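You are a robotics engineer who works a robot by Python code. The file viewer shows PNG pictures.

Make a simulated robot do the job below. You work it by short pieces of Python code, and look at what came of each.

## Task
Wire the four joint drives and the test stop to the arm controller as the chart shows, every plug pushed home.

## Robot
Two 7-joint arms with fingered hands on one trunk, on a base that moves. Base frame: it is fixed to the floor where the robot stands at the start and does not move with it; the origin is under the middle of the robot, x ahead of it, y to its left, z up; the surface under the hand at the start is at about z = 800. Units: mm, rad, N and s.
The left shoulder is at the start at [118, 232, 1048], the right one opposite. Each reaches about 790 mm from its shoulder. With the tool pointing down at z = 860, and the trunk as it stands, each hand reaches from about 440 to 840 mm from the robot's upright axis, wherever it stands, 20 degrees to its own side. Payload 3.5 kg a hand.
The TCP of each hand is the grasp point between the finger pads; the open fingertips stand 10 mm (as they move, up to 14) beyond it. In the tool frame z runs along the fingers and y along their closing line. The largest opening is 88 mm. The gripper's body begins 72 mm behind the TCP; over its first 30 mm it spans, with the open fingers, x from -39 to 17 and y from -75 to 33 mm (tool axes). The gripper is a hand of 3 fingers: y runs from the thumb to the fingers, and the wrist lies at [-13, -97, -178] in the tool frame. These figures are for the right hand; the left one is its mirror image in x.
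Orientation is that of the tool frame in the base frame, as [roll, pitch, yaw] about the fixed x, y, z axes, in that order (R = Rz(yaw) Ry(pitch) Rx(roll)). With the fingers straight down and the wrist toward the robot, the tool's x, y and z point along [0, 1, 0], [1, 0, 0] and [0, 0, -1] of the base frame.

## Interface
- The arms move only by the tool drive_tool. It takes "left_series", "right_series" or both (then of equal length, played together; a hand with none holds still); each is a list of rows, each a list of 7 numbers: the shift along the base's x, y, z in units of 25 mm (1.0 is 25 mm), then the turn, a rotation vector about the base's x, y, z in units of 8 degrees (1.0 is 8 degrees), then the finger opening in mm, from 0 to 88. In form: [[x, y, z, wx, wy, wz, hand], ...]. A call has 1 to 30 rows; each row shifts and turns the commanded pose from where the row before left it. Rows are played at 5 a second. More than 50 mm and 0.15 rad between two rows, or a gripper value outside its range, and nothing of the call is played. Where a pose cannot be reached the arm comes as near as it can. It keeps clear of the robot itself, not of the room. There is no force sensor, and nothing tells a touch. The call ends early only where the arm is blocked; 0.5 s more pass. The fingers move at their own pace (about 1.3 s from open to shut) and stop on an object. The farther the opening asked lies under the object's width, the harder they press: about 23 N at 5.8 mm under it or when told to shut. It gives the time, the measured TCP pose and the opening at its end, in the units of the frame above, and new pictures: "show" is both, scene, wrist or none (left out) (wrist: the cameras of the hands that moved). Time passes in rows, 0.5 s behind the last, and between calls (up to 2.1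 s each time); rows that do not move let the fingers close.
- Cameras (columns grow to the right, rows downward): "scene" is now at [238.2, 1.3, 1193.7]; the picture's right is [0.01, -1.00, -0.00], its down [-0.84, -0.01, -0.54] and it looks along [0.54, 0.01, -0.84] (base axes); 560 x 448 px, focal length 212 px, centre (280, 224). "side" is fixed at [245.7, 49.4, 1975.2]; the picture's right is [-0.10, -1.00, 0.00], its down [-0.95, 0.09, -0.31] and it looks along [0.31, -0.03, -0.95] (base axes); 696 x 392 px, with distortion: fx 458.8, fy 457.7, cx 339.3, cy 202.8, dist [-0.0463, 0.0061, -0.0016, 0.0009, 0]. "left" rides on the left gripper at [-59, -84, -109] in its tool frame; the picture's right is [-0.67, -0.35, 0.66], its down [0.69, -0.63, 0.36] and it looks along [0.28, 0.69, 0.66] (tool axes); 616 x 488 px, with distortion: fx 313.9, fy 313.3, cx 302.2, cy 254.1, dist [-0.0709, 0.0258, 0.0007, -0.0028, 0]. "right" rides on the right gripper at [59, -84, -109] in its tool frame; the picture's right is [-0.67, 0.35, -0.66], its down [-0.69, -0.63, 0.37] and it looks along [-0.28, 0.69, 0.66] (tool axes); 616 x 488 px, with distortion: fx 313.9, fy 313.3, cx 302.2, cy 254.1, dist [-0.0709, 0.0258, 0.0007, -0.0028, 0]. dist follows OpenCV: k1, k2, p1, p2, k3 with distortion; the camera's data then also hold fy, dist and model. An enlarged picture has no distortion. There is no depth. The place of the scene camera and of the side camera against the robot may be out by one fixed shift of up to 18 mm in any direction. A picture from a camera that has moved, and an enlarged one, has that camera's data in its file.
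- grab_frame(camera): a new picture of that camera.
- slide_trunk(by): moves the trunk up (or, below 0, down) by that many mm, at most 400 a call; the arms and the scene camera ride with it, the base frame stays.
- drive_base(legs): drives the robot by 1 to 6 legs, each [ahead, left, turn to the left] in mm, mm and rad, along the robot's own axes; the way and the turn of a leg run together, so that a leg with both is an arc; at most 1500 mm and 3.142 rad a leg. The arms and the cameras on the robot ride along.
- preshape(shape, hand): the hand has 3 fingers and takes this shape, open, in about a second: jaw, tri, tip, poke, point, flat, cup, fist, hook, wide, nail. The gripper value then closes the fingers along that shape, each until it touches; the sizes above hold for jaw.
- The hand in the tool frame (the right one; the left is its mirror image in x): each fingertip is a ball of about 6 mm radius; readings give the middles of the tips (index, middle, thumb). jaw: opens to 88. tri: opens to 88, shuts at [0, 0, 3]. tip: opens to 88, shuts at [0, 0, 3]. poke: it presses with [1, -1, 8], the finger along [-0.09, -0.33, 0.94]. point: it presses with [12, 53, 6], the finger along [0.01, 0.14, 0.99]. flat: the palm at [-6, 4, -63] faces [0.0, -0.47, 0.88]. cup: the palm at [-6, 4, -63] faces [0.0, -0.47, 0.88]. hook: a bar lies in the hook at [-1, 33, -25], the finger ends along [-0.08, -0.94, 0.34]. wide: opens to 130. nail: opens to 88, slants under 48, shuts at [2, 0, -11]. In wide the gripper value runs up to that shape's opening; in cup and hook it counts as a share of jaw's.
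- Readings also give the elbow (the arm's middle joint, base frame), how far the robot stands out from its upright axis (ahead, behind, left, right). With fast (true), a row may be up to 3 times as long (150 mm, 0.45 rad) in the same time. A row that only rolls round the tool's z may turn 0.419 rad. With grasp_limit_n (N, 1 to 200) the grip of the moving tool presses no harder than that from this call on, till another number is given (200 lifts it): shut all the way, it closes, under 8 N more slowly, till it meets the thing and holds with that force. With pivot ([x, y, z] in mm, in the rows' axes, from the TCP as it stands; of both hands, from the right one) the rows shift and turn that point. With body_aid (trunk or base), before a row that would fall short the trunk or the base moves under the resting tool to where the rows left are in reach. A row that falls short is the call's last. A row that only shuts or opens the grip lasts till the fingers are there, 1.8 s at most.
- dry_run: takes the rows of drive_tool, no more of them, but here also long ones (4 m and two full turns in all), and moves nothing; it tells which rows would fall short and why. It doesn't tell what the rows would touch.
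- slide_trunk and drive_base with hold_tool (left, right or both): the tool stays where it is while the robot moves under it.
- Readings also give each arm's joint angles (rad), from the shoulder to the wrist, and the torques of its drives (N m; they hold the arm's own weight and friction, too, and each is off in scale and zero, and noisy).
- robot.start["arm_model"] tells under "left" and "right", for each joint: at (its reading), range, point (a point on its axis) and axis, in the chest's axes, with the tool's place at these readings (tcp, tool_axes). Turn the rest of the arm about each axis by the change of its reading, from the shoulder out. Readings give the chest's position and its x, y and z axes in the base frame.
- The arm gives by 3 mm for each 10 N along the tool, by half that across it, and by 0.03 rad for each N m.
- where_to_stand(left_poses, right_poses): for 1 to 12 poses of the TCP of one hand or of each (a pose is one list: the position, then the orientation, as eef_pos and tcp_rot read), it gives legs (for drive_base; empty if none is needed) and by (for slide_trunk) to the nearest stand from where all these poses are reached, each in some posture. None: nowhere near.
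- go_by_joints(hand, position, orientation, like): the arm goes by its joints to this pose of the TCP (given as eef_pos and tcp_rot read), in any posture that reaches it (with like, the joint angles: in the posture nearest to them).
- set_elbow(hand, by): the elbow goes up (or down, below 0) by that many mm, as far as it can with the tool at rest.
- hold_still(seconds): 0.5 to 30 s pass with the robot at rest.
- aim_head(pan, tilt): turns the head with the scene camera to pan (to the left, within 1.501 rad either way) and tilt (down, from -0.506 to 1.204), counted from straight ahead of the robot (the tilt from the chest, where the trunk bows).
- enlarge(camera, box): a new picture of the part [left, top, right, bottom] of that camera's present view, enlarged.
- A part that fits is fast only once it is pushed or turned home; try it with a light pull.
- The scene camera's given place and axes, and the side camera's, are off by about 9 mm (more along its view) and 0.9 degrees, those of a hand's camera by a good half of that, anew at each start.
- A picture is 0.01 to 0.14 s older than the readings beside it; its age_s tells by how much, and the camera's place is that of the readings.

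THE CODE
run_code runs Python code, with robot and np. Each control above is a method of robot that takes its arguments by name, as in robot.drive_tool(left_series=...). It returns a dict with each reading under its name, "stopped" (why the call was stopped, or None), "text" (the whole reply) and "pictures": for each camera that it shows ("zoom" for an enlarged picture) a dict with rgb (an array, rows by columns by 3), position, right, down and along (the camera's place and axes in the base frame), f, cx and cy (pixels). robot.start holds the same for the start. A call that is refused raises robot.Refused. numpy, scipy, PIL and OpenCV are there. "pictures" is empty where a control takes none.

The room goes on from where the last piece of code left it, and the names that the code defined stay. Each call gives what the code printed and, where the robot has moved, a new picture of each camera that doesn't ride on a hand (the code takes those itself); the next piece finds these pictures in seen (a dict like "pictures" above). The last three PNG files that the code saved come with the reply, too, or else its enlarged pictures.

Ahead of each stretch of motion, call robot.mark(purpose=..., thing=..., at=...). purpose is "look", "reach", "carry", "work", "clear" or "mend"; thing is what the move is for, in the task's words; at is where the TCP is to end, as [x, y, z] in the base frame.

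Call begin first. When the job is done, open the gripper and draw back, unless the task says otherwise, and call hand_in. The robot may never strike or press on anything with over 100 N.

Request:
begin()

```text
The code runs in /workdir/runs/start0.
clock: 0.0
left_eef_pos: [494.4, 266.1, 1139.6]
left_tcp_rot: [-3.141, 0.003, 1.573]
left_gripper_width: 87.8
left_shape: jaw
left_fingertips: [[-5.2, 49.5, 2.5], [8.8, 50.1, 3.3], [0.4, -50.3, 0.4]]
left_joint angles: [1.958, 1.51, -0.794, 1.897, 2.377, -2.185, 1.642]
left_joint torques: [12.53, 1.4, 4.36, -1.61, -0.27, 0.04, 0.06]
left_elbow: [262.4, 474.3, 1154.8]
right_eef_pos: [415.5, -144.2, 1094.7]
right_tcp_rot: [-3.14, 0.0, 1.569]
right_gripper_width: 87.6
right_shape: jaw
right_fingertips: [[5.4, 48.9, 2.0], [-9.7, 50.3, 3.9], [-0.3, -50.6, 1.4]]
right_joint angles: [2.297, 1.361, -1.098, 2.251, -2.124, 2.082, -2.416]
right_joint torques: [8.28, -0.09, 3.55, -3.2, -0.29, -0.25, 0.02]
right_elbow: [284.5, -433.5, 1205.7]
trunk travel left (down, up): [-125.0, 330.0]
robot x, y, heading: [-0.4, -1.1, 0.003]
stands out: [558.0, 238.0, 545.0, 498.0]
chest position: [58.7, 0.6, 1039.5]
chest axes: [[0.9585, -0.0001, -0.285], [0.0, 1.0, -0.0004], [0.285, 0.0003, 0.9585]]
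head pan, tilt: [0.009, 0.716]
at 0 s; pictures: scene, side
```

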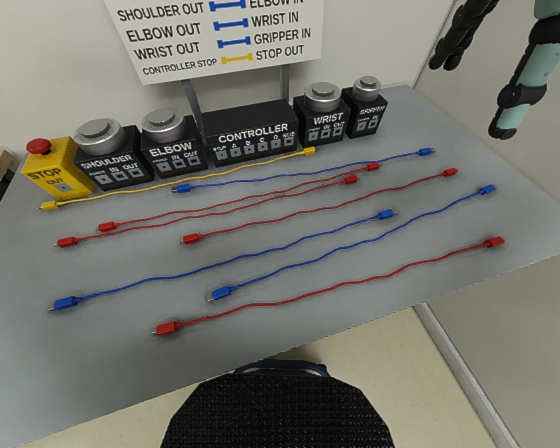

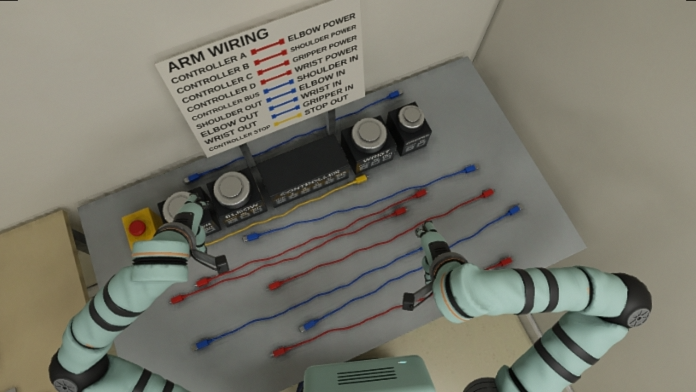

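```python
from PIL import Image
import json
print(robot.start.keys())
print({k:v for k,v in robot.start.items() if k not in ('pictures','text')})
for k,p in robot.start['pictures'].items():
    print(k,{a:b for a,b in p.items() if a!='rgb'})
r=robot.enlarge(camera='side',box=[145,0,385,160])
Image.fromarray(r['pictures']['zoom']['rgb']).save('a.png')
print(r['pictures']['zoom']['rgb'].shape, {a:b for a,b in r['pictures']['zoom'].items() if a!='rgb'})
r=robot.enlarge(camera='scene',box=[10,90,210,250])
Image.fromarray(r['pictures']['zoom']['rgb']).save('b.png')
r=robot.enlarge(camera='scene',box=[195,60,395,220])
Image.fromarray(r['pictures']['zoom']['rgb']).save('c.png')
```

```text
dict_keys(['stopped', 'text', 'clock', 'left_eef_pos', 'left_tcp_rot', 'left_gripper_width', 'left_shape', 'left_fingertips', 'left_joint angles', 'left_joint torques', 'left_elbow', 'right_eef_pos', 'right_tcp_rot', 'right_gripper_width', 'right_shape', 'right_fingertips', 'right_joint angles', 'right_joint torques', 'right_elbow', 'trunk travel left (down, up)', 'robot x, y, heading', 'stands out', 'chest position', 'chest axes', 'head pan, tilt', 'pictures', 'arm_model'])
{'stopped': None, 'clock': 0.0, 'left_eef_pos': [494.4, 266.1, 1139.6], 'left_tcp_rot': [-3.141, 0.003, 1.573], 'left_gripper_width': 87.8, 'left_shape': 'jaw', 'left_fingertips': [[-5.2, 49.5, 2.5], [8.8, 50.1, 3.3], [0.4, -50.3, 0.4]], 'left_joint angles': [1.958, 1.51, -0.794, 1.897, 2.377, -2.185, 1.642], 'left_joint torques': [12.53, 1.4, 4.36, -1.61, -0.27, 0.04, 0.06], 'left_elbow': [262.4, 474.3, 1154.8], 'right_eef_pos': [415.5, -144.2, 1094.7], 'right_tcp_rot': [-3.14, 0.0, 1.569], 'right_gripper_width': 87.6, 'right_shape': 'jaw', 'right_fingertips': [[5.4, 48.9, 2.0], [-9.7, 50.3, 3.9], [-0.3, -50.6, 1.4]], 'right_joint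 angles': [2.297, 1.361, -1.098, 2.251, -2.124, 2.082, -2.416], 'right_joint torques': [8.28, -0.09, 3.55, -3.2, -0.29, -0.25, 0.02], 'right_elbow': [284.5, -433.5, 1205.7], 'trunk travel left (down, up)': [-125.0, 330.0], 'robot x, y, heading': [-0.4, -1.1, 0.003], 'stands out': [558.0, 238.0, 545.0, 498.0], 'chest position': [58.7, 0.6, 1039.5], 'chest axes': [[0.9585, -0.0001, -0.285], [0.0, 1.0, -0.0004], [0.285, 0.0003, 0.9585]], 'head pan, tilt': [0.009, 0.716], 'arm_model': {'left': {'at': [1.95878, 1.51041, -0.79395, 1.8977, 2.37696, -2.18463, 1.6427], 'range': [[-1.15192, 2.96706], [-0.40143, 2.56563], [-2.56563, 2.56563], [0.03491, 2.51327], [-2.86234, 2.86234], [-2.86234, 2.86234], [-3.00197, 3.00197]], 'point': [[35.8, 172.6, 0.4], [54.1, 231.9, 26.7], [83.5, 309.1, 63.4], [162.1, 474.6, 171.6], [194.9, 424.2, 246.4], [239.0, 277.6, 366.1], [283.3, 277.6, 333.6]], 'axis': [[0.0012, -0.9552, -0.2958], [-0.3817, -0.2739, 0.8828], [-0.3249, -0.8544, -0.4055], [0.8788, -0.1142, -0.4633], [-0.2267, 0.7544, -0.6161], [-0.9143, 0.0612, -0.4005], [-0.8062, -0.0001, 0.5916]], 'slides': [False, False, False, False, False, False, False], 'tcp': [383.0, 264.9, 223.7], 'tool_axes': [[-0.0007, 1.0, -0.0007], [0.9577, 0.0009, 0.2879], [0.2879, -0.0005, -0.9577]]}, 'right': {'at': [2.29685, 1.36048, -1.09781, 2.25095, -2.12407, 2.08218, -2.41484], 'range': [[-1.15192, 2.96706], [-0.40143, 2.56563], [-2.56563, 2.56563], [0.03491, 2.51327], [-2.86234, 2.86234], [-2.86234, 2.86234], [-3.00197, 3.00197]], 'point': [[35.9, -173.4, 0.3], [50.6, -231.0, 32.0], [83.4, -297.7, 83.4], [168.0, -433.9, 223.3], [179.8, -348.3, 265.0], [177.1, -157.1, 299.9], [221.4, -157.1, 267.3]], 'axis': [[-0.001, -0.9554, 0.2952], [0.6667, -0.2207, -0.7119], [0.3632, -0.738, 0.5688], [-0.89, -0.0941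, 0.4461], [-0.0141, 0.9837, 0.1794], [0.0621, 0.6479, -0.7592], [0.8059, 0.0009, -0.5921]], 'slides': [False, False, False, False, False, False, False], 'tcp': [321.0, -144.3, 157.4], 'tool_axes': [[-0.0004, 1.0, 0.0008], [0.9579, 0.0002, 0.2872], [0.2872, 0.0009, -0.9579]]}}}
scene {'position': array([ 238.2,    1.3, 1193.7]), 'right': array([ 0.0076, -1.    , -0.0019]), 'down': array([-0.8437, -0.0054, -0.5368]), 'along': array([ 0.5368,  0.0057, -0.8437]), 'f': 212.4, 'cx': 280.0, 'cy': 224.0, 'age_s': 0.026}
right {'position': array([ 330.8,  -85.4, 1202.9]), 'right': array([ 0.3511, -0.67  ,  0.6541]), 'down': array([-0.6295, -0.6861, -0.3647]), 'along': array([ 0.6931, -0.2837, -0.6626]), 'f': 313.9, 'cx': 302.2, 'cy': 254.1, 'fy': 313.3, 'dist': array([-0.0709,  0.0258,  0.0007, -0.0028,  0.    ]), 'model': 'radial', 'age_s': 0.03}
left {'position': array([ 411.1,  208.5, 1250.9]), 'right': array([-0.348 , -0.6721, -0.6536]), 'down': array([-0.6302,  0.6838, -0.3677]), 'along': array([ 0.6942,  0.2839, -0.6615]), 'f': 313.9, 'cx': 302.2, 'cy': 254.1, 'fy': 313.3, 'dist': array([-0.0709,  0.0258,  0.0007, -0.0028,  0.    ]), 'model': 'radial', 'age_s': 0.037}
side {'position': array([ 245.7,   49.4, 1975.2]), 'right': array([-0.0965, -0.9953,  0.    ]), 'down': array([-0.9454,  0.0916, -0.3127]), 'along': array([ 0.3112, -0.0302, -0.9498]), 'f': 458.8, 'cx': 339.3, 'cy': 202.8, 'fy': 457.7, 'dist': array([-0.0463,  0.0061, -0.0016,  0.0009,  0.    ]), 'model': 'radial', 'age_s': 0.042}
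(390, 696, 3) {'position': array([ 245.7,   49.4, 1975.2]), 'right': array([-0.0965, -0.9953,  0.    ]), 'down': array([-0.9454,  0.0916, -0.3127]), 'along': array([ 0.3112, -0.0302, -0.9498]), 'f': 1093.2, 'cx': 528.8, 'cy': 491.7, 'age_s': 0.042}
at 0 s; pictures: a.png, b.png, c.png
```

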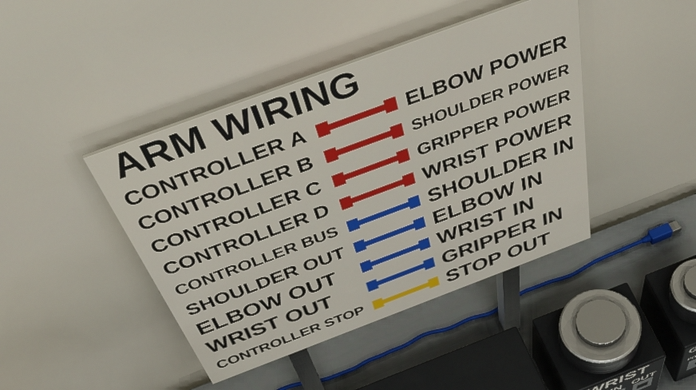

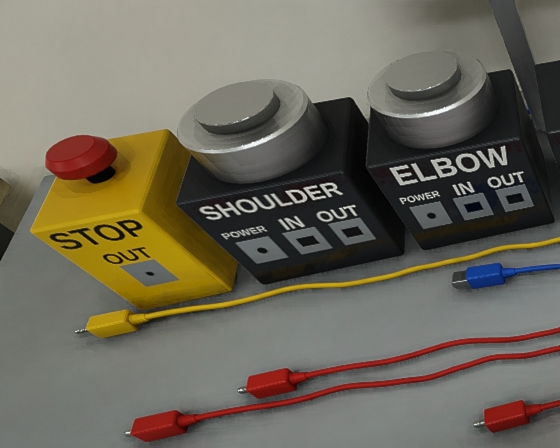

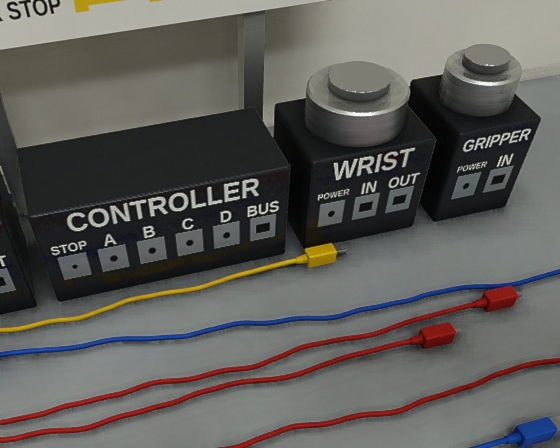

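```python
import cv2, pickle
from scipy.spatial.transform import Rotation as Rot
def zoom(cam,box,name=None):
    r=robot.enlarge(camera=cam,box=box)
    p=r['pictures']['zoom']
    if name: Image.fromarray(p['rgb']).save(name)
    return p
def ray(p,u,v):
    f=p['f']; fy=p.get('fy',f)
    if 'dist' in p:
        K=np.array([[f,0,p['cx']],[0,fy,p['cy']],[0,0,1]])
        x,y=cv2.undistortPoints(np.array([[[u,v]]],float),K,np.array(p['dist']))[0,0]
    else:
        x=(u-p['cx'])/f; y=(v-p['cy'])/fy
    d=np.array(p['along'])+x*np.array(p['right'])+y*np.array(p['down'])
    return np.array(p['position'],float), d/np.linalg.norm(d)
def onz(p,u,v,z):
    o,d=ray(p,u,v); return o+d*(z-o[2])/d[2]
def proj(p,X):
    X=np.atleast_2d(np.array(X,float))-p['position']
    c=np.stack([X@p['right'],X@p['down'],X@p['along']],1)
    x=c[:,0]/c[:,2]; y=c[:,1]/c[:,2]
    if 'dist' in p:
        k1,k2,p1,p2,k3=p['dist']; r2=x*x+y*y; rad=1+k1*r2+k2*r2*r2+k3*r2**3
        x,y=x*rad+2*p1*x*y+p2*(r2+2*x*x), y*rad+p1*(r2+2*y*y)+2*p2*x*y
    return np.stack([p['f']*x+p['cx'],p.get('fy',p['f'])*y+p['cy']],1)
def tri(obs):
    A=np.zeros((3,3));b=np.zeros(3);rs=[]
    for p,u,v in obs:
        o,d=ray(p,u,v);M=np.eye(3)-np.outer(d,d);A+=M;b+=M@o;rs.append((o,M))
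    X=np.linalg.solve(A,b)
    return X,[float(np.linalg.norm(M@(X-o))) for o,M in rs]
np.set_printoptions(precision=2,suppress=True,linewidth=150)
Z={}
Z['s1']=zoom('side',[100,140,310,290],'a.png')
Z['s2']=zoom('side',[300,60,510,220],'b.png')
Z['s3']=zoom('side',[150,230,370,380],'c.png')
```

```text
at 0 s; pictures: a.png, b.png, c.png
```

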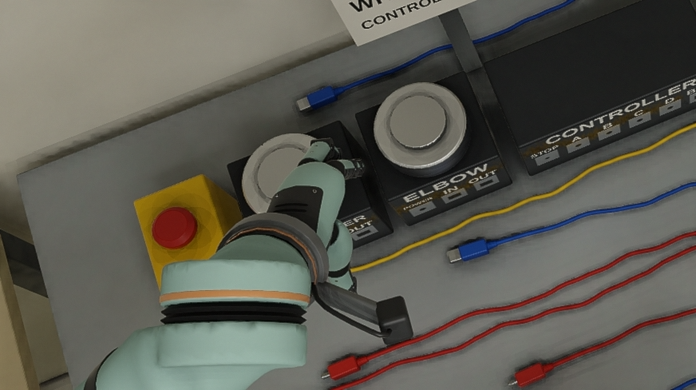

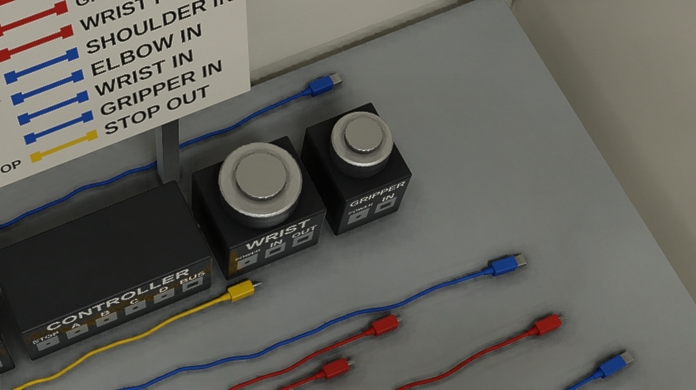

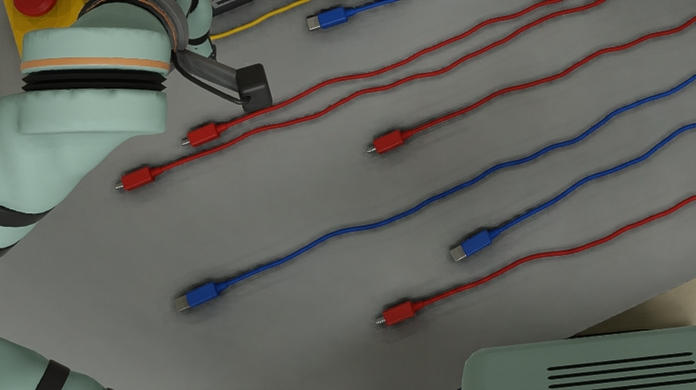

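```python
Z['p1']=zoom('scene',[35,280,105,336],'a.png')
Z['p2']=zoom('scene',[135,300,205,356],'b.png')
Z['p3']=zoom('scene',[205,105,300,181],'c.png')
```

```text
at 0 s; pictures: a.png, b.png, c.png
```

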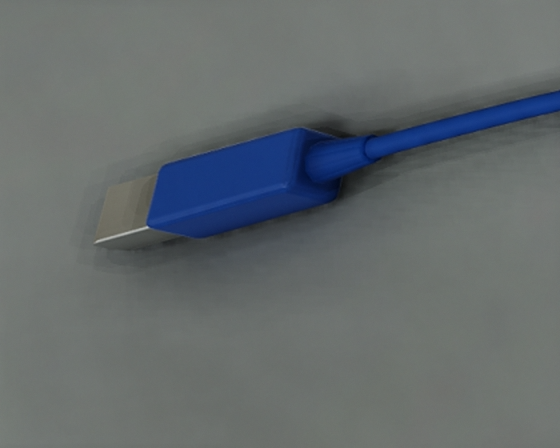

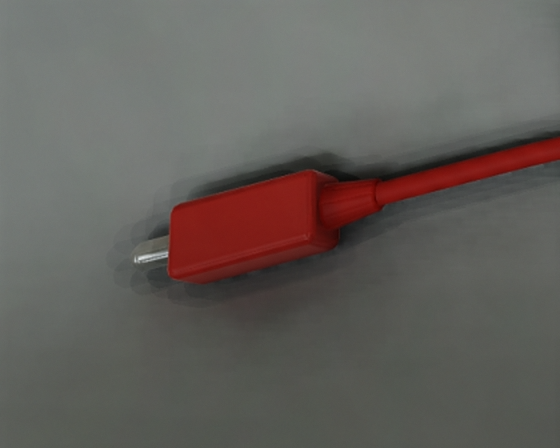

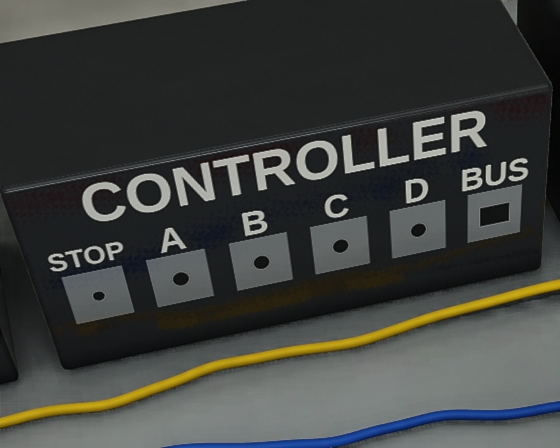

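```python
Z['p4']=zoom('scene',[295,80,390,156],'a.png')
L0=robot.grab_frame(camera='left')['pictures']['left']; Image.fromarray(L0['rgb']).save('b.png')
R0=robot.grab_frame(camera='right')['pictures']['right']; Image.fromarray(R0['rgb']).save('c.png')
```

```text
at 0 s; pictures: a.png, b.png, c.png
```

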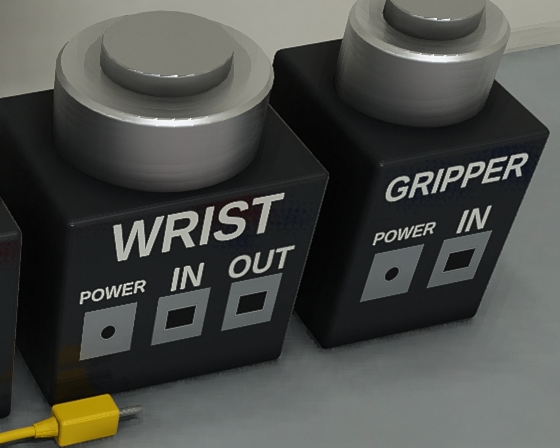

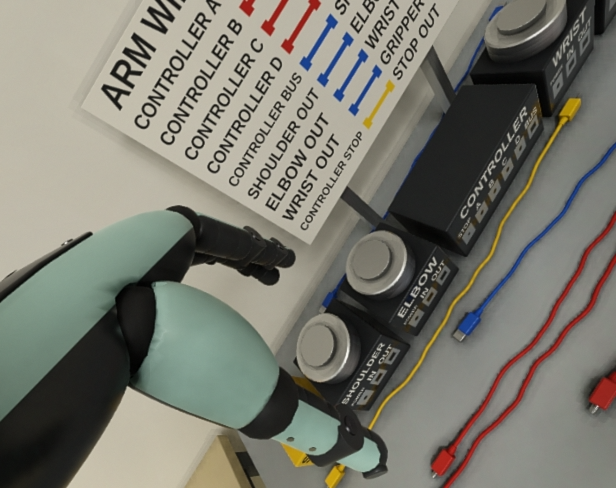

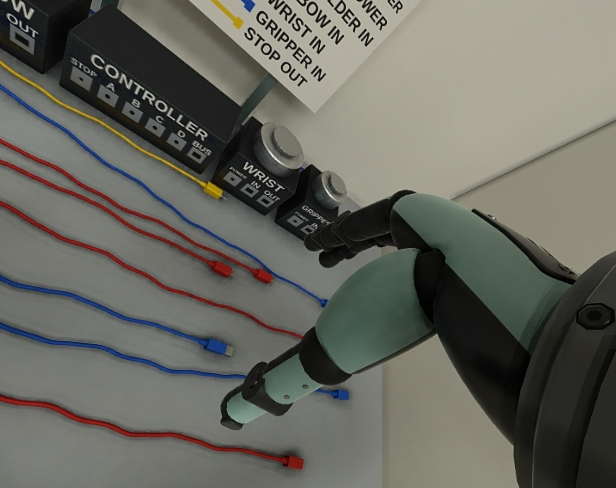

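```python
Z['r1']=zoom('right',[55,40,225,175],'a.png')
Z['r2']=zoom('right',[195,140,345,260],'b.png')
Z['l1']=zoom('left',[420,100,610,250],'c.png')
for k in ['r1','r2','l1']: print(k,{a:b for a,b in Z[k].items() if a!='rgb'})
```

```text
r1 {'position': array([ 330.8,  -85.4, 1202.9]), 'right': array([ 0.35, -0.67,  0.65]), 'down': array([-0.63, -0.69, -0.36]), 'along': array([ 0.69, -0.28, -0.66]), 'f': 1056.7, 'cx': 872.0, 'cy': 756.3, 'age_s': 0.03}
r2 {'position': array([ 330.8,  -85.4, 1202.9]), 'right': array([ 0.35, -0.67,  0.65]), 'down': array([-0.63, -0.69, -0.36]), 'along': array([ 0.69, -0.28, -0.66]), 'f': 1254.0, 'cx': 438.0, 'cy': 463.8, 'age_s': 0.03}
l1 {'position': array([ 411.1,  208.5, 1250.9]), 'right': array([-0.35, -0.67, -0.65]), 'down': array([-0.63,  0.68, -0.37]), 'along': array([ 0.69,  0.28, -0.66]), 'f': 931.1, 'cx': -354.0, 'cy': 492.8, 'age_s': 0.037}
at 0 s; pictures: a.png, b.png, c.png
```

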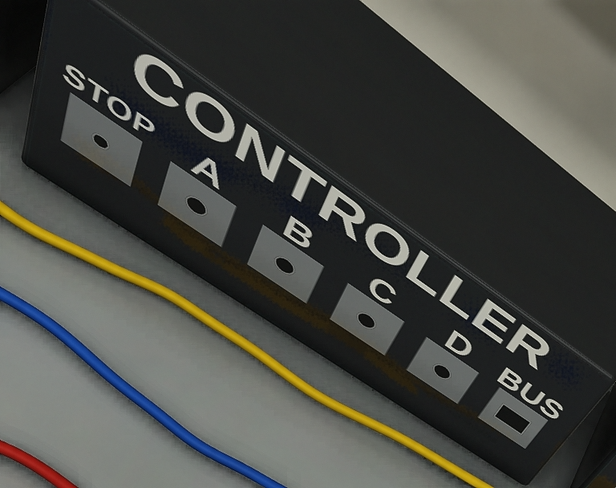

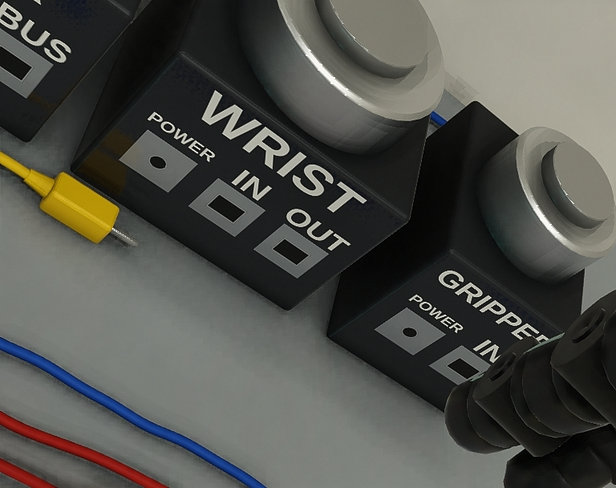

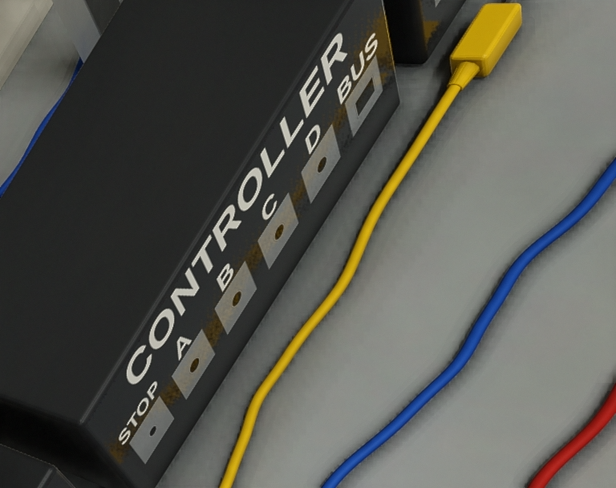

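```python
obs={
'cSTOP':[(Z['p3'],98.5,296),(Z['r1'],100,141),(Z['l1'],153,430.5)],
'cA':[(Z['p3'],180.5,278.5),(Z['r1'],196.5,205),(Z['l1'],194.5,365.5)],
'cB':[(Z['p3'],261.5,262),(Z['r1'],285,265),(Z['l1'],236,299.5)],
'cC':[(Z['p3'],340.5,246),(Z['r1'],367,320),(Z['l1'],279,232.5)],
'cD':[(Z['p3'],418,230),(Z['r1'],442.5,371.5),(Z['l1'],322,165)],
'cBUS':[(Z['p3'],494.5,214.5),(Z['r1'],512.5,419),(Z['l1'],366,98)],
'wP':[(Z['p4'],108.5,331.5),(Z['r2'],158,162)],
'wI':[(Z['p4'],180,317),(Z['r2'],227,207.5)],
'wO':[(Z['p4'],250,303),(Z['r2'],291.5,251)],
'gP':[(Z['p4'],391.5,273.5),(Z['r2'],409,332)],
}
for k,o in obs.items():
    X,e=tri(o); print(k,X,np.array(e))
Z['p5']=zoom('scene',[15,130,110,206],'a.png')
Z['p6']=zoom('scene',[115,115,210,191],'b.png')
Z['l2']=zoom('left',[325,255,485,420],'c.png')
```

```text
cSTOP [640.99 149.27 848.03] [10.6   3.08  9.8 ]
cA [651.77 117.58 847.94] [10.83  2.9   9.8 ]
cB [662.74  85.74 847.44] [11.07  2.94  9.52]
cC [673.11  53.74 847.61] [11.05  2.94  9.15]
cD [683.45  21.81 847.75] [11.21  3.32  8.74]
cBUS [693.35 -10.02 848.07] [11.57  3.56  8.67]
wP [657.91 -70.88 897.26] [2.03 2.03]
wI [663.16 -97.72 900.3 ] [1.59 1.59]
wO [ 667.97 -124.03  903.33] [1.26 1.26]
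gP [ 668.39 -173.13  916.  ] [0.48 0.48]
at 0 s; pictures: a.png, b.png, c.png
```

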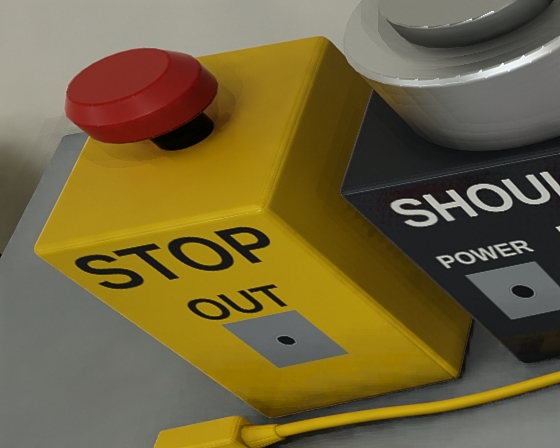

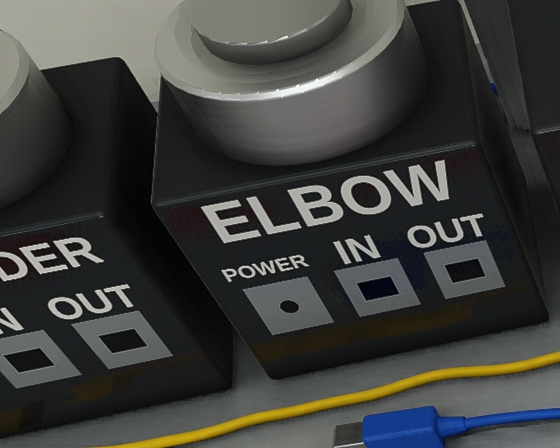

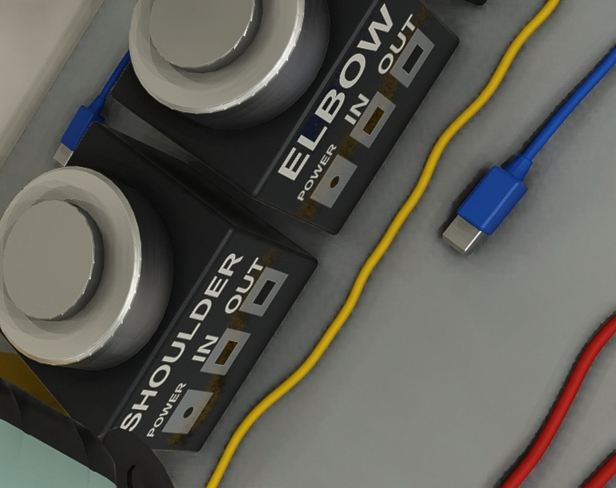

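```python
import time, os
print(os.cpu_count())
S0=robot.start['pictures']['scene']; D0=robot.start['pictures']['side']
pl={'Y_l':((48,206),None),'Y_r':((309,151),(362,179)),
'B1_l':((183,188),(251,236.5)),'B1_r':((425,152),(470,169.5)),
'R1_l':((107,227),(202,282)),'R1_r':((374,166),(420,194)),
'R2_l':((66,243),(178,299)),'R2_r':((350,180),(401,211.5)),
'R3_l':((190,239),(275,285)),'R3_r':((450,172),(488,193.5)),
'B2_l':((65,303),(204,343)),'B2_r':((385,214),None),
'B3_l':((220,293),(308,324.5)),'B3_r':((486,190),(514,210)),
'R4_l':((165,328),(279,351)),'R4_r':((494,243),(505,262)),
'B4_l':(None,(193,178)),'B4_r':(None,(395,95))}
for k,(a,b) in pl.items():
    print(k, None if a is None else onz(S0,*a,807), None if b is None else onz(D0,*b,807), tri([(S0,*a),(D0,*b)]) if a and b else '')
for nm,uv in {'fr':(586,247),'br':(468,57),'bl':(78,204),'fl':(125,365),'f2':(440,320)}.items(): print(nm,onz(D0,*uv,800))
for uv in [(0,447),(280,352),(560,262)]: print(onz(S0,*uv,800))
print(robot.start['text'])
```

```text
2
Y_l [529.63 534.84 807.  ] None 
Y_r [723.61 -74.33 807.  ] [690.66 -55.97 807.  ] (array([675.05, -59.55, 846.06]), [7.137721508116727, 7.137721508116705])
B1_l [586.06 239.59 807.  ] [557.86 251.9  807.  ] (array([559.95, 237.62, 827.5 ]), [13.130876246505384, 13.130876246505434])
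B1_r [ 721.11 -392.46  807.  ] [ 689.91 -355.43  807.  ] (array([ 670.64, -344.73,  849.7 ]), [5.101400391472047, 5.101400391471689])
R1_l [474.25 374.53 807.  ] [449.74 381.74 807.  ] (array([458.49, 372.55, 815.97]), [12.267156126693923, 12.267156126694113])
R1_r [ 665.12 -239.92  807.  ] [ 632.33 -207.05  807.  ] (array([ 612.57, -202.25,  857.23]), [6.962963535121067, 6.962963535121218])
R2_l [435.36 441.43 807.  ] [412.01 443.15 807.  ] (array([420.61, 435.34, 816.49]), [10.972893615614032, 10.972893615614177])
R2_r [ 614.86 -168.94  807.  ] [ 588.19 -149.07  807.  ] (array([ 573.93, -145.73,  850.43]), [4.307289132085507, 4.30728913208541])
R3_l [446.3  189.66 807.  ] [424.91 196.04 807.  ] (array([428.31, 186.39, 828.02]), [9.645273940776807, 9.645273940776752])
R3_r [ 644.21 -428.5   807.  ] [ 615.83 -391.27  807.  ] (array([ 599.59, -376.75,  851.45]), [3.108026629135908, 3.1080266291356695])
B2_l [318.14 378.53 807.  ] [298.38 378.41 807.  ] (array([307.42, 374.26, 813.8 ]), [9.608383192804371, 9.608383192804377])
B2_r [ 512.06 -229.2   807.  ] None 
B3_l [337.22 110.15 807.  ] [319.41 120.11 807.  ] (array([326.03, 112.69, 821.26]), [9.985463970512065, 9.985463970512066])
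B3_r [ 583.98 -489.09  807.  ] [ 562.65 -452.08  807.  ] (array([ 549.73, -436.24,  847.42]), [2.469853532287366, 2.469853532287471])
R4_l [280.03 191.76 807.  ] [262.96 195.47 807.  ] (array([271.39, 193.08, 808.82]), [8.724895480671984, 8.724895480671995])
R4_r [ 441.14 -432.43  807.  ] [ 425.92 -398.67  807.  ] (array([ 418.33, -381.86,  851.75]), [0.7723718586360211, 0.7723718586360409])
B4_l None [738.46 405.02 807.  ] 
B4_r None [ 942.51 -181.11  807.  ] 
fr [ 444.29 -625.49  800.  ]
br [1057.48 -421.54  800.  ]
bl [695.66 724.76 800.  ]
fl [262.82 576.33 800.  ]
f2 [ 298.47 -208.58  800.  ]
[137.58 370.76 800.  ]
[247.76   2.12 800.  ]
[ 403.61 -547.54  800.  ]
clock: 0.0
left_eef_pos: [494.4, 266.1, 1139.6]
left_tcp_rot: [-3.141, 0.003, 1.573]
left_gripper_width: 87.8
left_shape: jaw
left_fingertips: [[-5.2, 49.5, 2.5], [8.8, 50.1, 3.3], [0.4, -50.3, 0.4]]
left_joint angles: [1.958, 1.51, -0.794, 1.897, 2.377, -2.185, 1.642]
left_joint torques: [12.53, 1.4, 4.36, -1.61, -0.27, 0.04, 0.06]
left_elbow: [262.4, 474.3, 1154.8]
right_eef_pos: [415.5, -144.2, 1094.7]
right_tcp_rot: [-3.14, 0.0, 1.569]
right_gripper_width: 87.6
right_shape: jaw
right_fingertips: [[5.4, 48.9, 2.0], [-9.7, 50.3, 3.9], [-0.3, -50.6, 1.4]]
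right_joint angles: [2.297, 1.361, -1.098, 2.251, -2.124, 2.082, -2.416]
right_joint torques: [8.28, -0.09, 3.55, -3.2, -0.29, -0.25, 0.02]
right_elbow: [284.5, -433.5, 1205.7]
trunk travel left (down, up): [-125.0, 330.0]
robot x, y, heading: [-0.4, -1.1, 0.003]
stands out: [558.0, 238.0, 545.0, 498.0]
chest position: [58.7, 0.6, 1039.5]
chest axes: [[0.9585, -0.0001, -0.285], [0.0, 1.0, -0.0004], [0.285, 0.0003, 0.9585]]
head pan, tilt: [0.009, 0.716]
at 0 s; pictures: none, as the robot has not moved
```

```python
from scipy.optimize import least_squares
CAL={c:np.zeros(6) for c in ['scene','side','left','right']}
def corr(p,cam,cal=None):
    c=(CAL if cal is None else cal)[cam]
    R=np.stack([p['right'],p['down'],p['along']],1)
    U,_,Vt=np.linalg.svd(R);R=U@Vt
    q=dict(p); q['position']=np.array(p['position'])+R@c[:3]
    R2=R@Rot.from_rotvec(c[3:]*1e-3).as_matrix()
    q['right'],q['down'],q['along']=R2[:,0],R2[:,1],R2[:,2]
    return q
camof={}
for k in Z: camof[k]={'s':'side','p':'scene','r':'right','l':'left'}[k[0]]
Z['S0']=S0;camof['S0']='scene';Z['D0']=D0;camof['D0']='side';Z['L0']=L0;camof['L0']='left';Z['R0']=R0;camof['R0']='right'
M={
'cS':[('p3',98.5,296),('r1',100,141),('l1',153,430.5),('s2',47,350),('s1',546,157)],
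'cA':[('p3',180.5,278.5),('r1',196.5,205),('l1',194.5,365.5),('s2',76.5,336.5)],
'cB':[('p3',261.5,262),('r1',285,265),('l1',236,299.5),('s2',106,323.5)],
'cC':[('p3',340.5,246),('r1',367,320),('l1',279,232.5),('s2',135,310.5)],
'cD':[('p3',418,230),('r1',442.5,371.5),('l1',322,165),('s2',164,297.5)],
'cU':[('p3',494.5,214.5),('r1',512.5,419),('l1',366,98),('s2',193,284.5)],
'wP':[('p4',108.5,331.5),('r2',158,162),('s2',247,261.5),('L0',557,89)],
'wI':[('p4',180,317),('r2',227,207.5),('s2',275,249.5)],
'wO':[('p4',250,303),('r2',291.5,251),('s2',303.5,237)],
'gP':[('p4',391.5,273.5),('r2',409,332),('s2',358.5,215)],
'gI':[('p4',458,260),('s2',386,203),('r2',463,369)],
'tO':[('p5',286,340)],
'sP':[('p5',521.5,291.5),('l2',189,412)],
'sI':[('p6',27,360),('l2',227,353)],
'sO':[('p6',123,341),('l2',265,293),('s1',366,231)],
'eP':[('p6',289.5,306),('l2',336,182),('s1',425,210)],
'eI':[('p6',378,288.5),('l2',374,120),('s1',456,196)],
'eO':[('p6',465,271),('l2',413,58),('s1',487,182),('R0',21,40)],
}
PM={'B1_l':[('S0',183,188),('s1',473,248),('l2',493,197)],'Y_r':[('p4',85,418),('s2',242,291),('r2',80,205),('l1',487,38)],
'R1_l':[('S0',107,227),('s3',203,134),('L0',443,461)],'R1_r':[('S0',374,166),('s2',385,325),('R0',263,275)],
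'R2_r':[('S0',350,180),('s2',337,368),('R0',222,269.5)],'R4_r':[('S0',494,243),('R0',294,463),('D0',505,262)],
'R3_l':[('S0',190,239),('s3',388,141),('L0',604,394)],'B2_l':[('p1',243,181),('s3',201,294)],'R4_l':[('p2',252,225),('s3',398,313)],
'B3_r':[('S0',486,190),('s2',612,364),('R0',339,395)],'B1_r':[('S0',425,152),('s2',503,265)],'B2_r':[('S0',385,214),('R0',216,347)]}
names=list(M); pn=list(PM); cams=['scene','side','left','right']
sig={'scene':[9,9,12,10,10,10],'side':[9,9,12,10,10,10],'left':[3,3,4,6,6,6],'right':[3,3,4,6,6,6]}
def unpack(x):
    cal={c:x[6*i:6*i+6] for i,c in enumerate(cams)}
    o=24; zs,zp=x[o:o+2]; o+=2
    S={n:np.array([*x[o+2*i:o+2*i+2],zs]) for i,n in enumerate(names)}; o+=2*len(names)
    P={n:np.array([*x[o+2*i:o+2*i+2],zp]) for i,n in enumerate(pn)}
    return cal,S,P
def res(x):
    cal,S,P=unpack(x); r=[]
    cv={k:corr(Z[k],camof[k],cal) for k in Z}
    for D,X,w in ((M,S,1.0),(PM,P,0.4)):
        for n,ob in D.items():
            for k,u,v in ob: r+=list((proj(cv[k],X[n])[0]-[u,v])*w)
    for c in cams: r+=list(cal[c]/sig[c])
    r.append((x[25]-807)/10)
    return np.array(r)
x0=np.r_[np.zeros(24),847,807,np.concatenate([onz(Z[M[n][0][0]],*M[n][0][1:],847)[:2] for n in names]),np.concatenate([onz(Z[PM[n][0][0]],*PM[n][0][1:],807)[:2] for n in pn])]
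s=least_squares(res,x0,loss='soft_l1')
cal,S,P=unpack(s.x); print(s.cost,np.std(s.fun)); print(cal)
for n in S: print(n,S[n])
for n in P: print(n,P[n])
A=np.array([S[n][:2] for n in names]); c=A.mean(0); u=np.linalg.svd(A-c)[2][0]; u*=-np.sign(u[1]); d=np.array([-u[1],u[0]])
print(u,d,np.degrees(np.arctan2(d[1],d[0])))
for n in S: print(n,S[n][:2]@u,S[n][:2]@d)
for n in P: print(n,P[n][:2]@u,P[n][:2]@d)
```

```text
42.698498734970386 0.8791338655512074
{'scene': array([  0.16,   7.4 ,   6.6 ,  -9.82, -12.13, -14.32]), 'side': array([ 9.76, -3.1 ,  4.79,  4.42, -0.86, -5.61]), 'left': array([-0.33, -0.16,  6.18, 10.75,  0.78,  1.87]), 'right': array([  0.39,   0.29, -10.45,  -1.93,   8.58, -10.85])}
cS [644.13 154.5  836.85]
cA [655.3  122.19 836.85]
cB [666.39  89.74 836.85]
cC [677.36  57.21 836.85]
cD [688.31  24.66 836.85]
cU [699.07  -7.86 836.85]
wP [721.15 -70.83 836.85]
wI [ 732.47 -103.34  836.85]
wO [ 743.67 -135.89  836.85]
gP [ 765.71 -202.19  836.85]
gI [ 776.73 -234.89  836.85]
tO [533.43 480.21 836.85]
sP [559.31 404.47 836.85]
sI [570.09 372.64 836.85]
sO [581.15 340.02 836.85]
eP [601.   281.22 836.85]
eI [612.2  249.17 836.85]
eO [623.13 216.99 836.85]
B1_l [562.67 235.56 809.85]
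Y_r [697.63 -62.5  809.85]
R1_l [454.8  367.63 809.85]
R1_r [ 642.15 -218.13  809.85]
R2_r [ 596.33 -157.39  809.85]
R4_r [ 435.12 -409.29  809.85]
R3_l [430.64 186.05 809.85]
B2_l [303.05 368.51 809.85]
R4_l [268.73 184.66 809.85]
B3_r [ 572.6  -460.64  809.85]
B1_r [ 701.18 -363.21  809.85]
B2_r [ 497.14 -215.4   809.85]
[ 0.32 -0.95] [0.95 0.32] 18.804614417208953
cS 61.37848206158586 659.5500809917546
cA 95.56755880059042 659.7097470452262
cB 129.85876571610214 659.7490672584555
cC 164.1844758140069 659.6409260261204
cD 198.52558631968236 659.5229792542618
cU 232.7803045200665 659.2274717539092
wP 299.5036273114794 659.8293477469177
wI 333.93234557457356 660.0586756703527
wO 368.3527707154443 660.1717579349587
gP 438.21724782685345 659.6646202097853
gI 472.72215205731743 659.5615983482413
tO -282.6309709855933 659.7490755758016
sP -202.59373766610483 659.8300942815957
sI -168.9909370212327 659.7757569972539
sO -134.54751212220884 659.7295589050298
eP -72.48406818743833 659.5675206895183
eI -38.530182087614534 659.8373630645779
eO -4.543667608871973 659.818379718194
B1_l -41.61990180114427 608.5646237543599
Y_r 284.03667389554016 640.2506160030548
R1_l -201.40298763085386 549.0225235758871
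R1_r 413.4772004204983 537.5573938612517
R2_r 341.2146707761729 513.7652835848752
R4_r 527.7042870511507 279.9583040789985
R3_l -37.30490143540455 467.6242936645632
B2_l -251.15926080553803 405.65710832127894
R4_l -88.18052937486212 313.9147420871941
B3_r 620.6248197179306 393.5569727212983
B1_r 569.8421425645954 546.6722421310096
B2_r 364.15131640737616 401.17288796573797
at 0 s; pictures: none, as the robot has not moved
```

```python
for c in cams: CAL[c]=cal[c].copy()
YAW=np.radians(18.8)
def Rz(a): return Rot.from_rotvec([0,0,a]).as_matrix()
RW=Rz(YAW)
def W(X): return np.array(X,float)@RW   # base->work
def B(X): return np.array(X,float)@RW.T # work->base
def fitbox(p,top,bot,zt=802):
    # top: 4 corners (front-far, rear-far, rear-near, front-near), bot: (front-near, rear-near)
    def f(x):
        cx,cy,a,l,w,h=x; R=Rz(a)
        pts=np.array([[l/2,-w/2,h],[-l/2,-w/2,h],[-l/2,w/2,h],[l/2,w/2,h],[l/2,w/2,0],[-l/2,w/2,0]])@R.T+[cx,cy,zt]
        return (proj(p,pts)-np.array(top+bot)).ravel()
    c=onz(p,*np.mean(top,0),zt+14)
    s=least_squares(f,[c[0],c[1],np.radians(108),32,18,14]); return s.x,np.std(s.fun)
q=corr(Z['p1'],'scene'); x,e=fitbox(q,[(160,165),(303,126),(293,188),(146,226)],[(198,240),(339,201)]);print(x,np.degrees(x[2]),e)
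for h in (12,13,14): print([onz(q,*uv,802+h)-[x[0],x[1],802] for uv in [(108,185),(95,243)]])
q=corr(Z['p2'],'scene'); x,e=fitbox(q,[(171,205),(315,168),(312,238),(166,274)],[(195,284),(340,248)]);print(x,np.degrees(x[2]),e)
Z['q1']=zoom('right',[190,325,242,367],'a.png');camof['q1']='right'
Z['q2']=zoom('right',[190,165,242,207],'b.png');camof['q2']='right'
Z['q3']=zoom('right',[205,245,280,300],'c.png');camof['q3']='right'
```

```text
[303.06 368.17   1.89  27.31  13.04  12.34] 108.31254329773482 0.9933496463278655
[array([-2.27, 24.12, 12.  ]), array([-13.58,  19.91,  12.  ])]
[array([-2.45, 23.06, 13.  ]), array([-13.72,  18.86,  13.  ])]
[array([-2.62, 22.01, 14.  ]), array([-13.87,  17.82,  14.  ])]
[268.87 184.78   1.83  27.77  13.09  12.38] 104.84145668536146 1.3973536863106797
at 0 s; pictures: a.png, b.png, c.png
```

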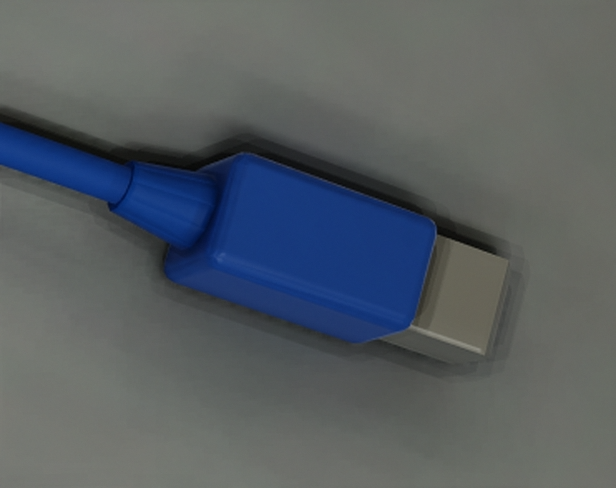

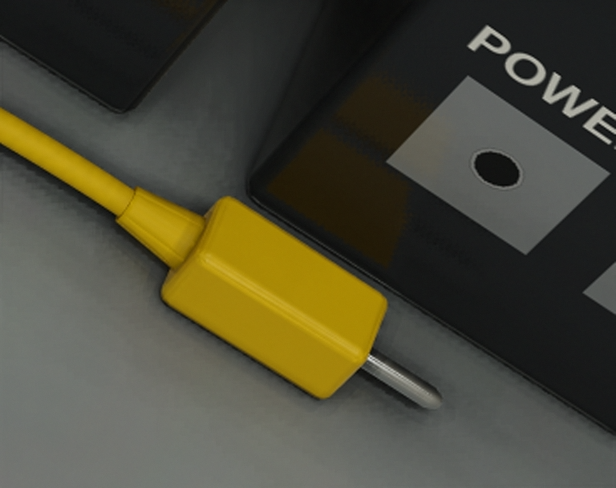

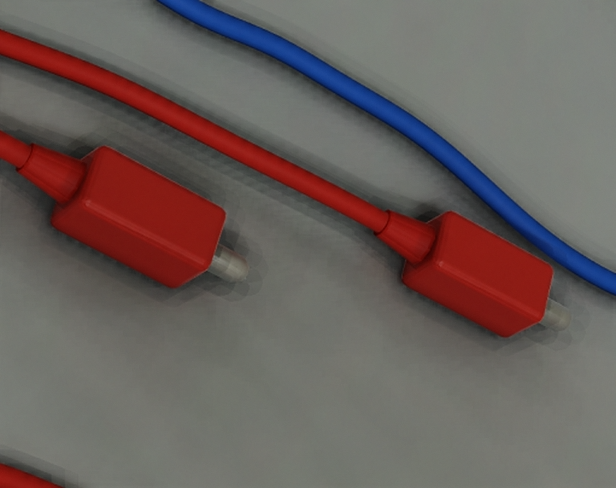

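```python
def ona(p,u,v,a):
    o,d=ray(p,u,v); o=W(o); d=W(d); return o+d*(a-o[0])/d[0]
def onzw(p,u,v,z): return W(onz(p,u,v,z))
def cz(k): return corr(Z[k],camof[k])
A0=659.7
print('ctrl',[ona(cz('p3'),*uv,A0) for uv in [(3,189),(549,87),(540,268),(65,369)]])
print('wrist',[ona(cz('p4'),*uv,A0) for uv in [(42,226),(328,174),(280,358),(53,402)]])
print('grip',[ona(cz('p4'),*uv,A0) for uv in [(380,163),(548,134),(472,316),(328,348)]])
print('stop',[ona(cz('p5'),*uv,A0) for uv in [(35,250),(262,210),(461,377),(268,418)]])
print('elbow',[ona(cz('p6'),*uv,A0) for uv in [(155,204),(475,143),(548,320),(272,379)]])
print('plate',[ona(cz('q2'),*uv,A0) for uv in [(467,75),(611,172),(527,255),(386,161),(497,168),(471,160),(523,177)]])
# chart corners
for nm,o in {'bl':[('S0',142,84),('D0',207,157),('L0',309,243)],'br':[('S0',322,56),('D0',365,97),('R0',316,112)],'tl':[('D0',154,63),('L0',82,106)]}.items():
    X,e=tri([(cz(k),u,v) for k,u,v in o]); print(nm,W(X),e)
for nm,o in {'elbow cyl top':[('p6',272,12),('s1',418,122),('l2',205,10)],'wrist cyl top':[('p4',167,40),('s2',260,176)],'stopbtn':[('p5',132,82),('s1',174,227)]}.items():
    X,e=tri([(cz(k),u,v) for k,u,v in o]); print(nm,W(X),e)
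for nm,uv in {'fr':(586,247),'br':(468,57),'bl':(78,204),'fl':(125,365),'f2':(440,320)}.items(): print(nm,onzw(cz('D0'),*uv,802))
for nm,uv in {'B4_l':(193,178),'B4_r':(395,95)}.items(): print(nm,onzw(cz('D0'),*uv,809))
print('Y_l',onzw(cz('S0'),48,206,809))
Z['q4']=zoom('scene',[25,175,95,231],'a.png');camof['q4']='scene'
Z['q5']=zoom('left',[290,420,375,487],'b.png');camof['q5']='left'
Z['q6']=zoom('side',[170,70,420,210],'c.png');camof['q6']='side'
```

```text
ctrl [array([659.7 , -39.09, 891.71]), array([ 659.7 , -253.79,  890.91]), array([ 659.7 , -255.76,  803.05]), array([659.7 , -39.05, 803.35])]
wrist [array([ 659.7 , -263.58,  892.54]), array([ 659.7 , -389.58,  891.5 ]), array([ 659.7 , -391.71,  802.73]), array([ 659.7 , -276.74,  805.31])]
grip [array([ 659.7 , -413.36,  891.99]), array([ 659.7 , -493.71,  890.65]), array([ 659.7 , -494.12,  803.29]), array([ 659.7 , -416.92,  802.58])]
stop [array([659.7 , 314.03, 891.23]), array([659.7 , 248.29, 890.06]), array([659.7 , 246.9 , 803.04]), array([659.7 , 315.31, 803.17])]
elbow [array([659.7 ,  94.12, 890.96]), array([659.7 , -17.52, 890.98]), array([659.7 , -18.78, 803.43]), array([659.7 ,  94.61, 803.43])]
plate [array([ 659.7 , -287.  ,  848.79]), array([ 659.7 , -311.26,  849.11]), array([ 659.7 , -311.55,  825.3 ]), array([ 659.7 , -287.17,  825.36]), array([ 659.7 , -299.25,  836.85]), array([ 659.7 , -295.78,  835.24]), array([ 659.7 , -302.84,  838.3 ])]
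bl [797.1   63.48 952.97] [0.8730009659133915, 0.24727909254538039, 0.9715520204768235]
br [ 787.72 -356.33  960.5 ] [0.6847450998055331, 0.8747757824975592, 0.48666843306164875]
tl [ 864.14   63.55 1246.87] [0.5902160459189062, 0.5902160459188203]
elbow cyl top [712.69  38.65 921.53] [0.9324736531261678, 1.0827316677299015, 1.6129885344688821]
wrist cyl top [ 708.6  -331.82  929.34] [0.0068934237532964375, 0.006893423753356053]
stopbtn [713.41 284.4  909.41] [0.8523435379953241, 0.8523435379955284]
fr [ 227.37 -747.03  802.  ]
br [ 872.73 -749.36  802.  ]
bl [891.13 449.72 802.  ]
fl [435.1  445.47 802.  ]
f2 [ 221.26 -306.54  802.  ]
B4_l [830.9  134.25 809.  ]
B4_r [ 839.48 -484.87  809.  ]
Y_l [645.45 332.57 809.  ]
at 0 s; pictures: a.png, b.png, c.png
```

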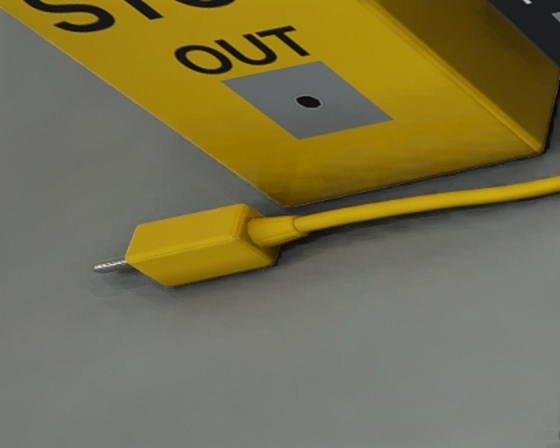

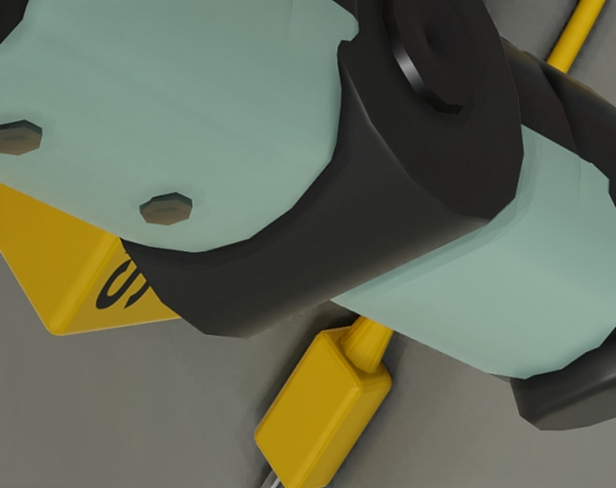

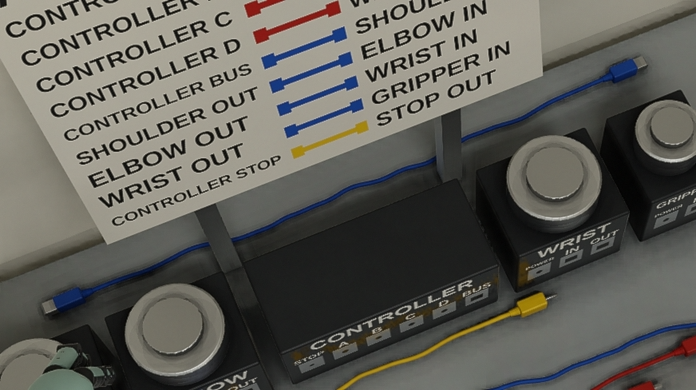

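```python
AM=robot.start['arm_model']
def fk(hand,q,full=False):
    m=AM[hand]; R=np.eye(3); t=np.zeros(3); pts=[]
    for i in range(7):
        p=np.array(m['point'][i]); a=np.array(m['axis'][i]); a=a/np.linalg.norm(a)
        pts.append(R@p+t)
        Ri=Rot.from_rotvec(a*(q[i]-m['at'][i])).as_matrix()
        t=R@(p-Ri@p)+t; R=R@Ri
    T=R@np.array(m['tcp'])+t; Rt=R@np.array(m['tool_axes']).T
    return (T,Rt,pts) if full else (T,Rt)
def toolR(hand,yaw,alpha,beta=0):
    t=np.array([np.cos(yaw),np.sin(yaw),0]);k=np.array([0,0,1.])
    z=-k*np.cos(alpha)+t*np.sin(alpha); tp=t*np.cos(alpha)+k*np.sin(alpha)
    x=-tp if hand=='right' else tp
    R=np.stack([x,np.cross(z,x),z],1)
    return Rot.from_rotvec(t*beta).as_matrix()@R
CH_P=np.array(robot.start['chest position']); CH_R=np.array(robot.start['chest axes']).T
def ik(hand,P,R,q0,base=(0,0,0),chP=None,chR=None):
    # P,R in base frame; base=(x,y,heading)
    chP=CH_P if chP is None else chP; chR=CH_R if chR is None else chR
    Rb=Rz(base[2]); Pc=chR.T@(Rb.T@(P-np.array([base[0],base[1],0]))-chP); Rc=chR.T@Rb.T@R
    rg=np.array(AM[hand]['range'])
    def f(q):
        T,Rt=fk(hand,q); return np.r_[T-Pc,200*Rot.from_matrix(Rt@Rc.T).as_rotvec(),0.3*(q-q0)]
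    s=least_squares(f,np.clip(q0,rg[:,0]+.06,rg[:,1]-.06),bounds=(rg[:,0]+.05,rg[:,1]-.05))
    pts=fk(hand,s.x,True)[2]
    return s.x,np.linalg.norm(s.fun[:6]),chR@pts[3]+chP
al=np.radians(18)
for hand,sg in (('right',-1),):
    q0=np.array(AM[hand]['at'])
    print('insert')
    for b in [200,100,0,-100,-200,-300,-400,-500]:
        q,e,el=ik(hand,np.array([641,b,834.]),toolR(hand,0,al),q0); print(b,q,round(e,1),el)
    print('pick')
    for a in [280,400,520,620]:
      for b in [-100,-250,-400,-550]:
        q,e,el=ik(hand,np.array([a,b,812.]),toolR(hand,-np.pi/2,al),q0); print(a,b,q,round(e,1),el)
```

```text
insert
200 [ 2.24  0.16 -2.18  1.13 -1.57  0.09 -2.95] 56.6 [ 388.31 -116.9  1124.65]
100 [ 2.28  0.26 -2.4   1.05 -2.69 -0.54 -1.47] 0.0 [ 393.53 -146.1  1143.05]
0 [ 2.29  0.53 -2.41  1.3  -2.69 -0.5  -1.7 ] 0.0 [ 397.35 -225.17 1167.83]
-100 [ 2.26  0.78 -2.42  1.41 -2.75 -0.56 -1.8 ] 0.0 [ 386.8  -300.33 1172.16]
-200 [ 2.21  0.99 -2.43  1.39 -2.81 -0.72 -1.85] 0.0 [ 366.42 -362.3  1164.06]
-300 [ 2.13  1.14 -2.42  1.25 -2.81 -0.96 -1.87] 0.0 [ 346.51 -405.79 1145.72]
-400 [ 1.92  1.23 -2.25  0.94 -2.81 -1.3  -1.82] 0.0 [ 335.9  -434.36 1106.77]
-500 [ 1.58  1.07 -1.8   0.2  -2.78 -1.9  -1.67] 9.2 [ 358.61 -416.39 1024.81]
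pick
280 -100 [ 2.92 -0.02 -2.06  2.46 -1.86  1.06 -0.78] 33.5 [ 242.29  -36.08 1255.29]
280 -250 [ 2.92 -0.35 -2.52  2.46 -1.83  0.55 -0.57] 112.0 [ 221.3    23.21 1188.08]
280 -400 [ 1.84  2.52 -2.14  2.46 -2.25  0.72 -2.95] 75.1 [ -21.42 -493.92 1108.95]
280 -550 [ 1.19  2.52 -1.83  2.32 -2.81  0.23 -2.12] 7.7 [   6.08 -466.93 1199.47]
400 -100 [ 2.04  0.72 -1.79  2.42 -2.81  2.08 -1.77] 0.0 [ 407.11 -288.6  1119.63]
400 -250 [ 2.46  1.03 -2.52  2.46 -2.62  1.29 -1.55] 37.2 [ 335.24 -360.38 1219.25]
400 -400 [ 0.06  2.3  -0.34  2.46 -2.81  0.85 -1.76] 5.8 [ 169.01 -470.57 1210.75]
400 -550 [ 1.8   2.26 -2.04  2.13 -2.4   0.64 -2.74] 0.0 [  50.68 -518.08 1121.98]
520 -100 [ 1.89  0.81 -1.65  2.04 -2.81  1.89 -2.12] 0.0 [ 403.78 -325.33 1086.12]
520 -250 [ 1.81  1.31 -1.73  2.22 -2.81  1.58 -2.18] 0.0 [ 322.14 -449.89 1100.85]
520 -400 [ 1.56  1.72 -1.58  2.13 -2.66  1.15 -2.4 ] 0.0 [ 213.76 -514.7  1102.99]
520 -550 [ 1.56  1.87 -1.72  1.79 -2.23  0.66 -2.73] 0.0 [ 167.62 -523.57 1115.61]
620 -100 [ 1.83  0.74 -1.58  1.63 -2.73  1.68 -2.33] 0.0 [ 410.57 -309.29 1064.33]
620 -250 [ 1.68  1.15 -1.51  1.8  -2.71  1.48 -2.43] 0.0 [ 352.31 -424.12 1064.39]
620 -400 [ 1.54  1.45 -1.47  1.72 -2.51  1.11 -2.6 ] 0.0 [ 282.08 -486.38 1073.2 ]
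620 -550 [ 1.68  1.56 -1.81  1.36 -1.96  0.65 -2.95] 0.0 [ 257.95 -497.04 1095.43]
at 0 s; pictures: none, as the robot has not moved
```

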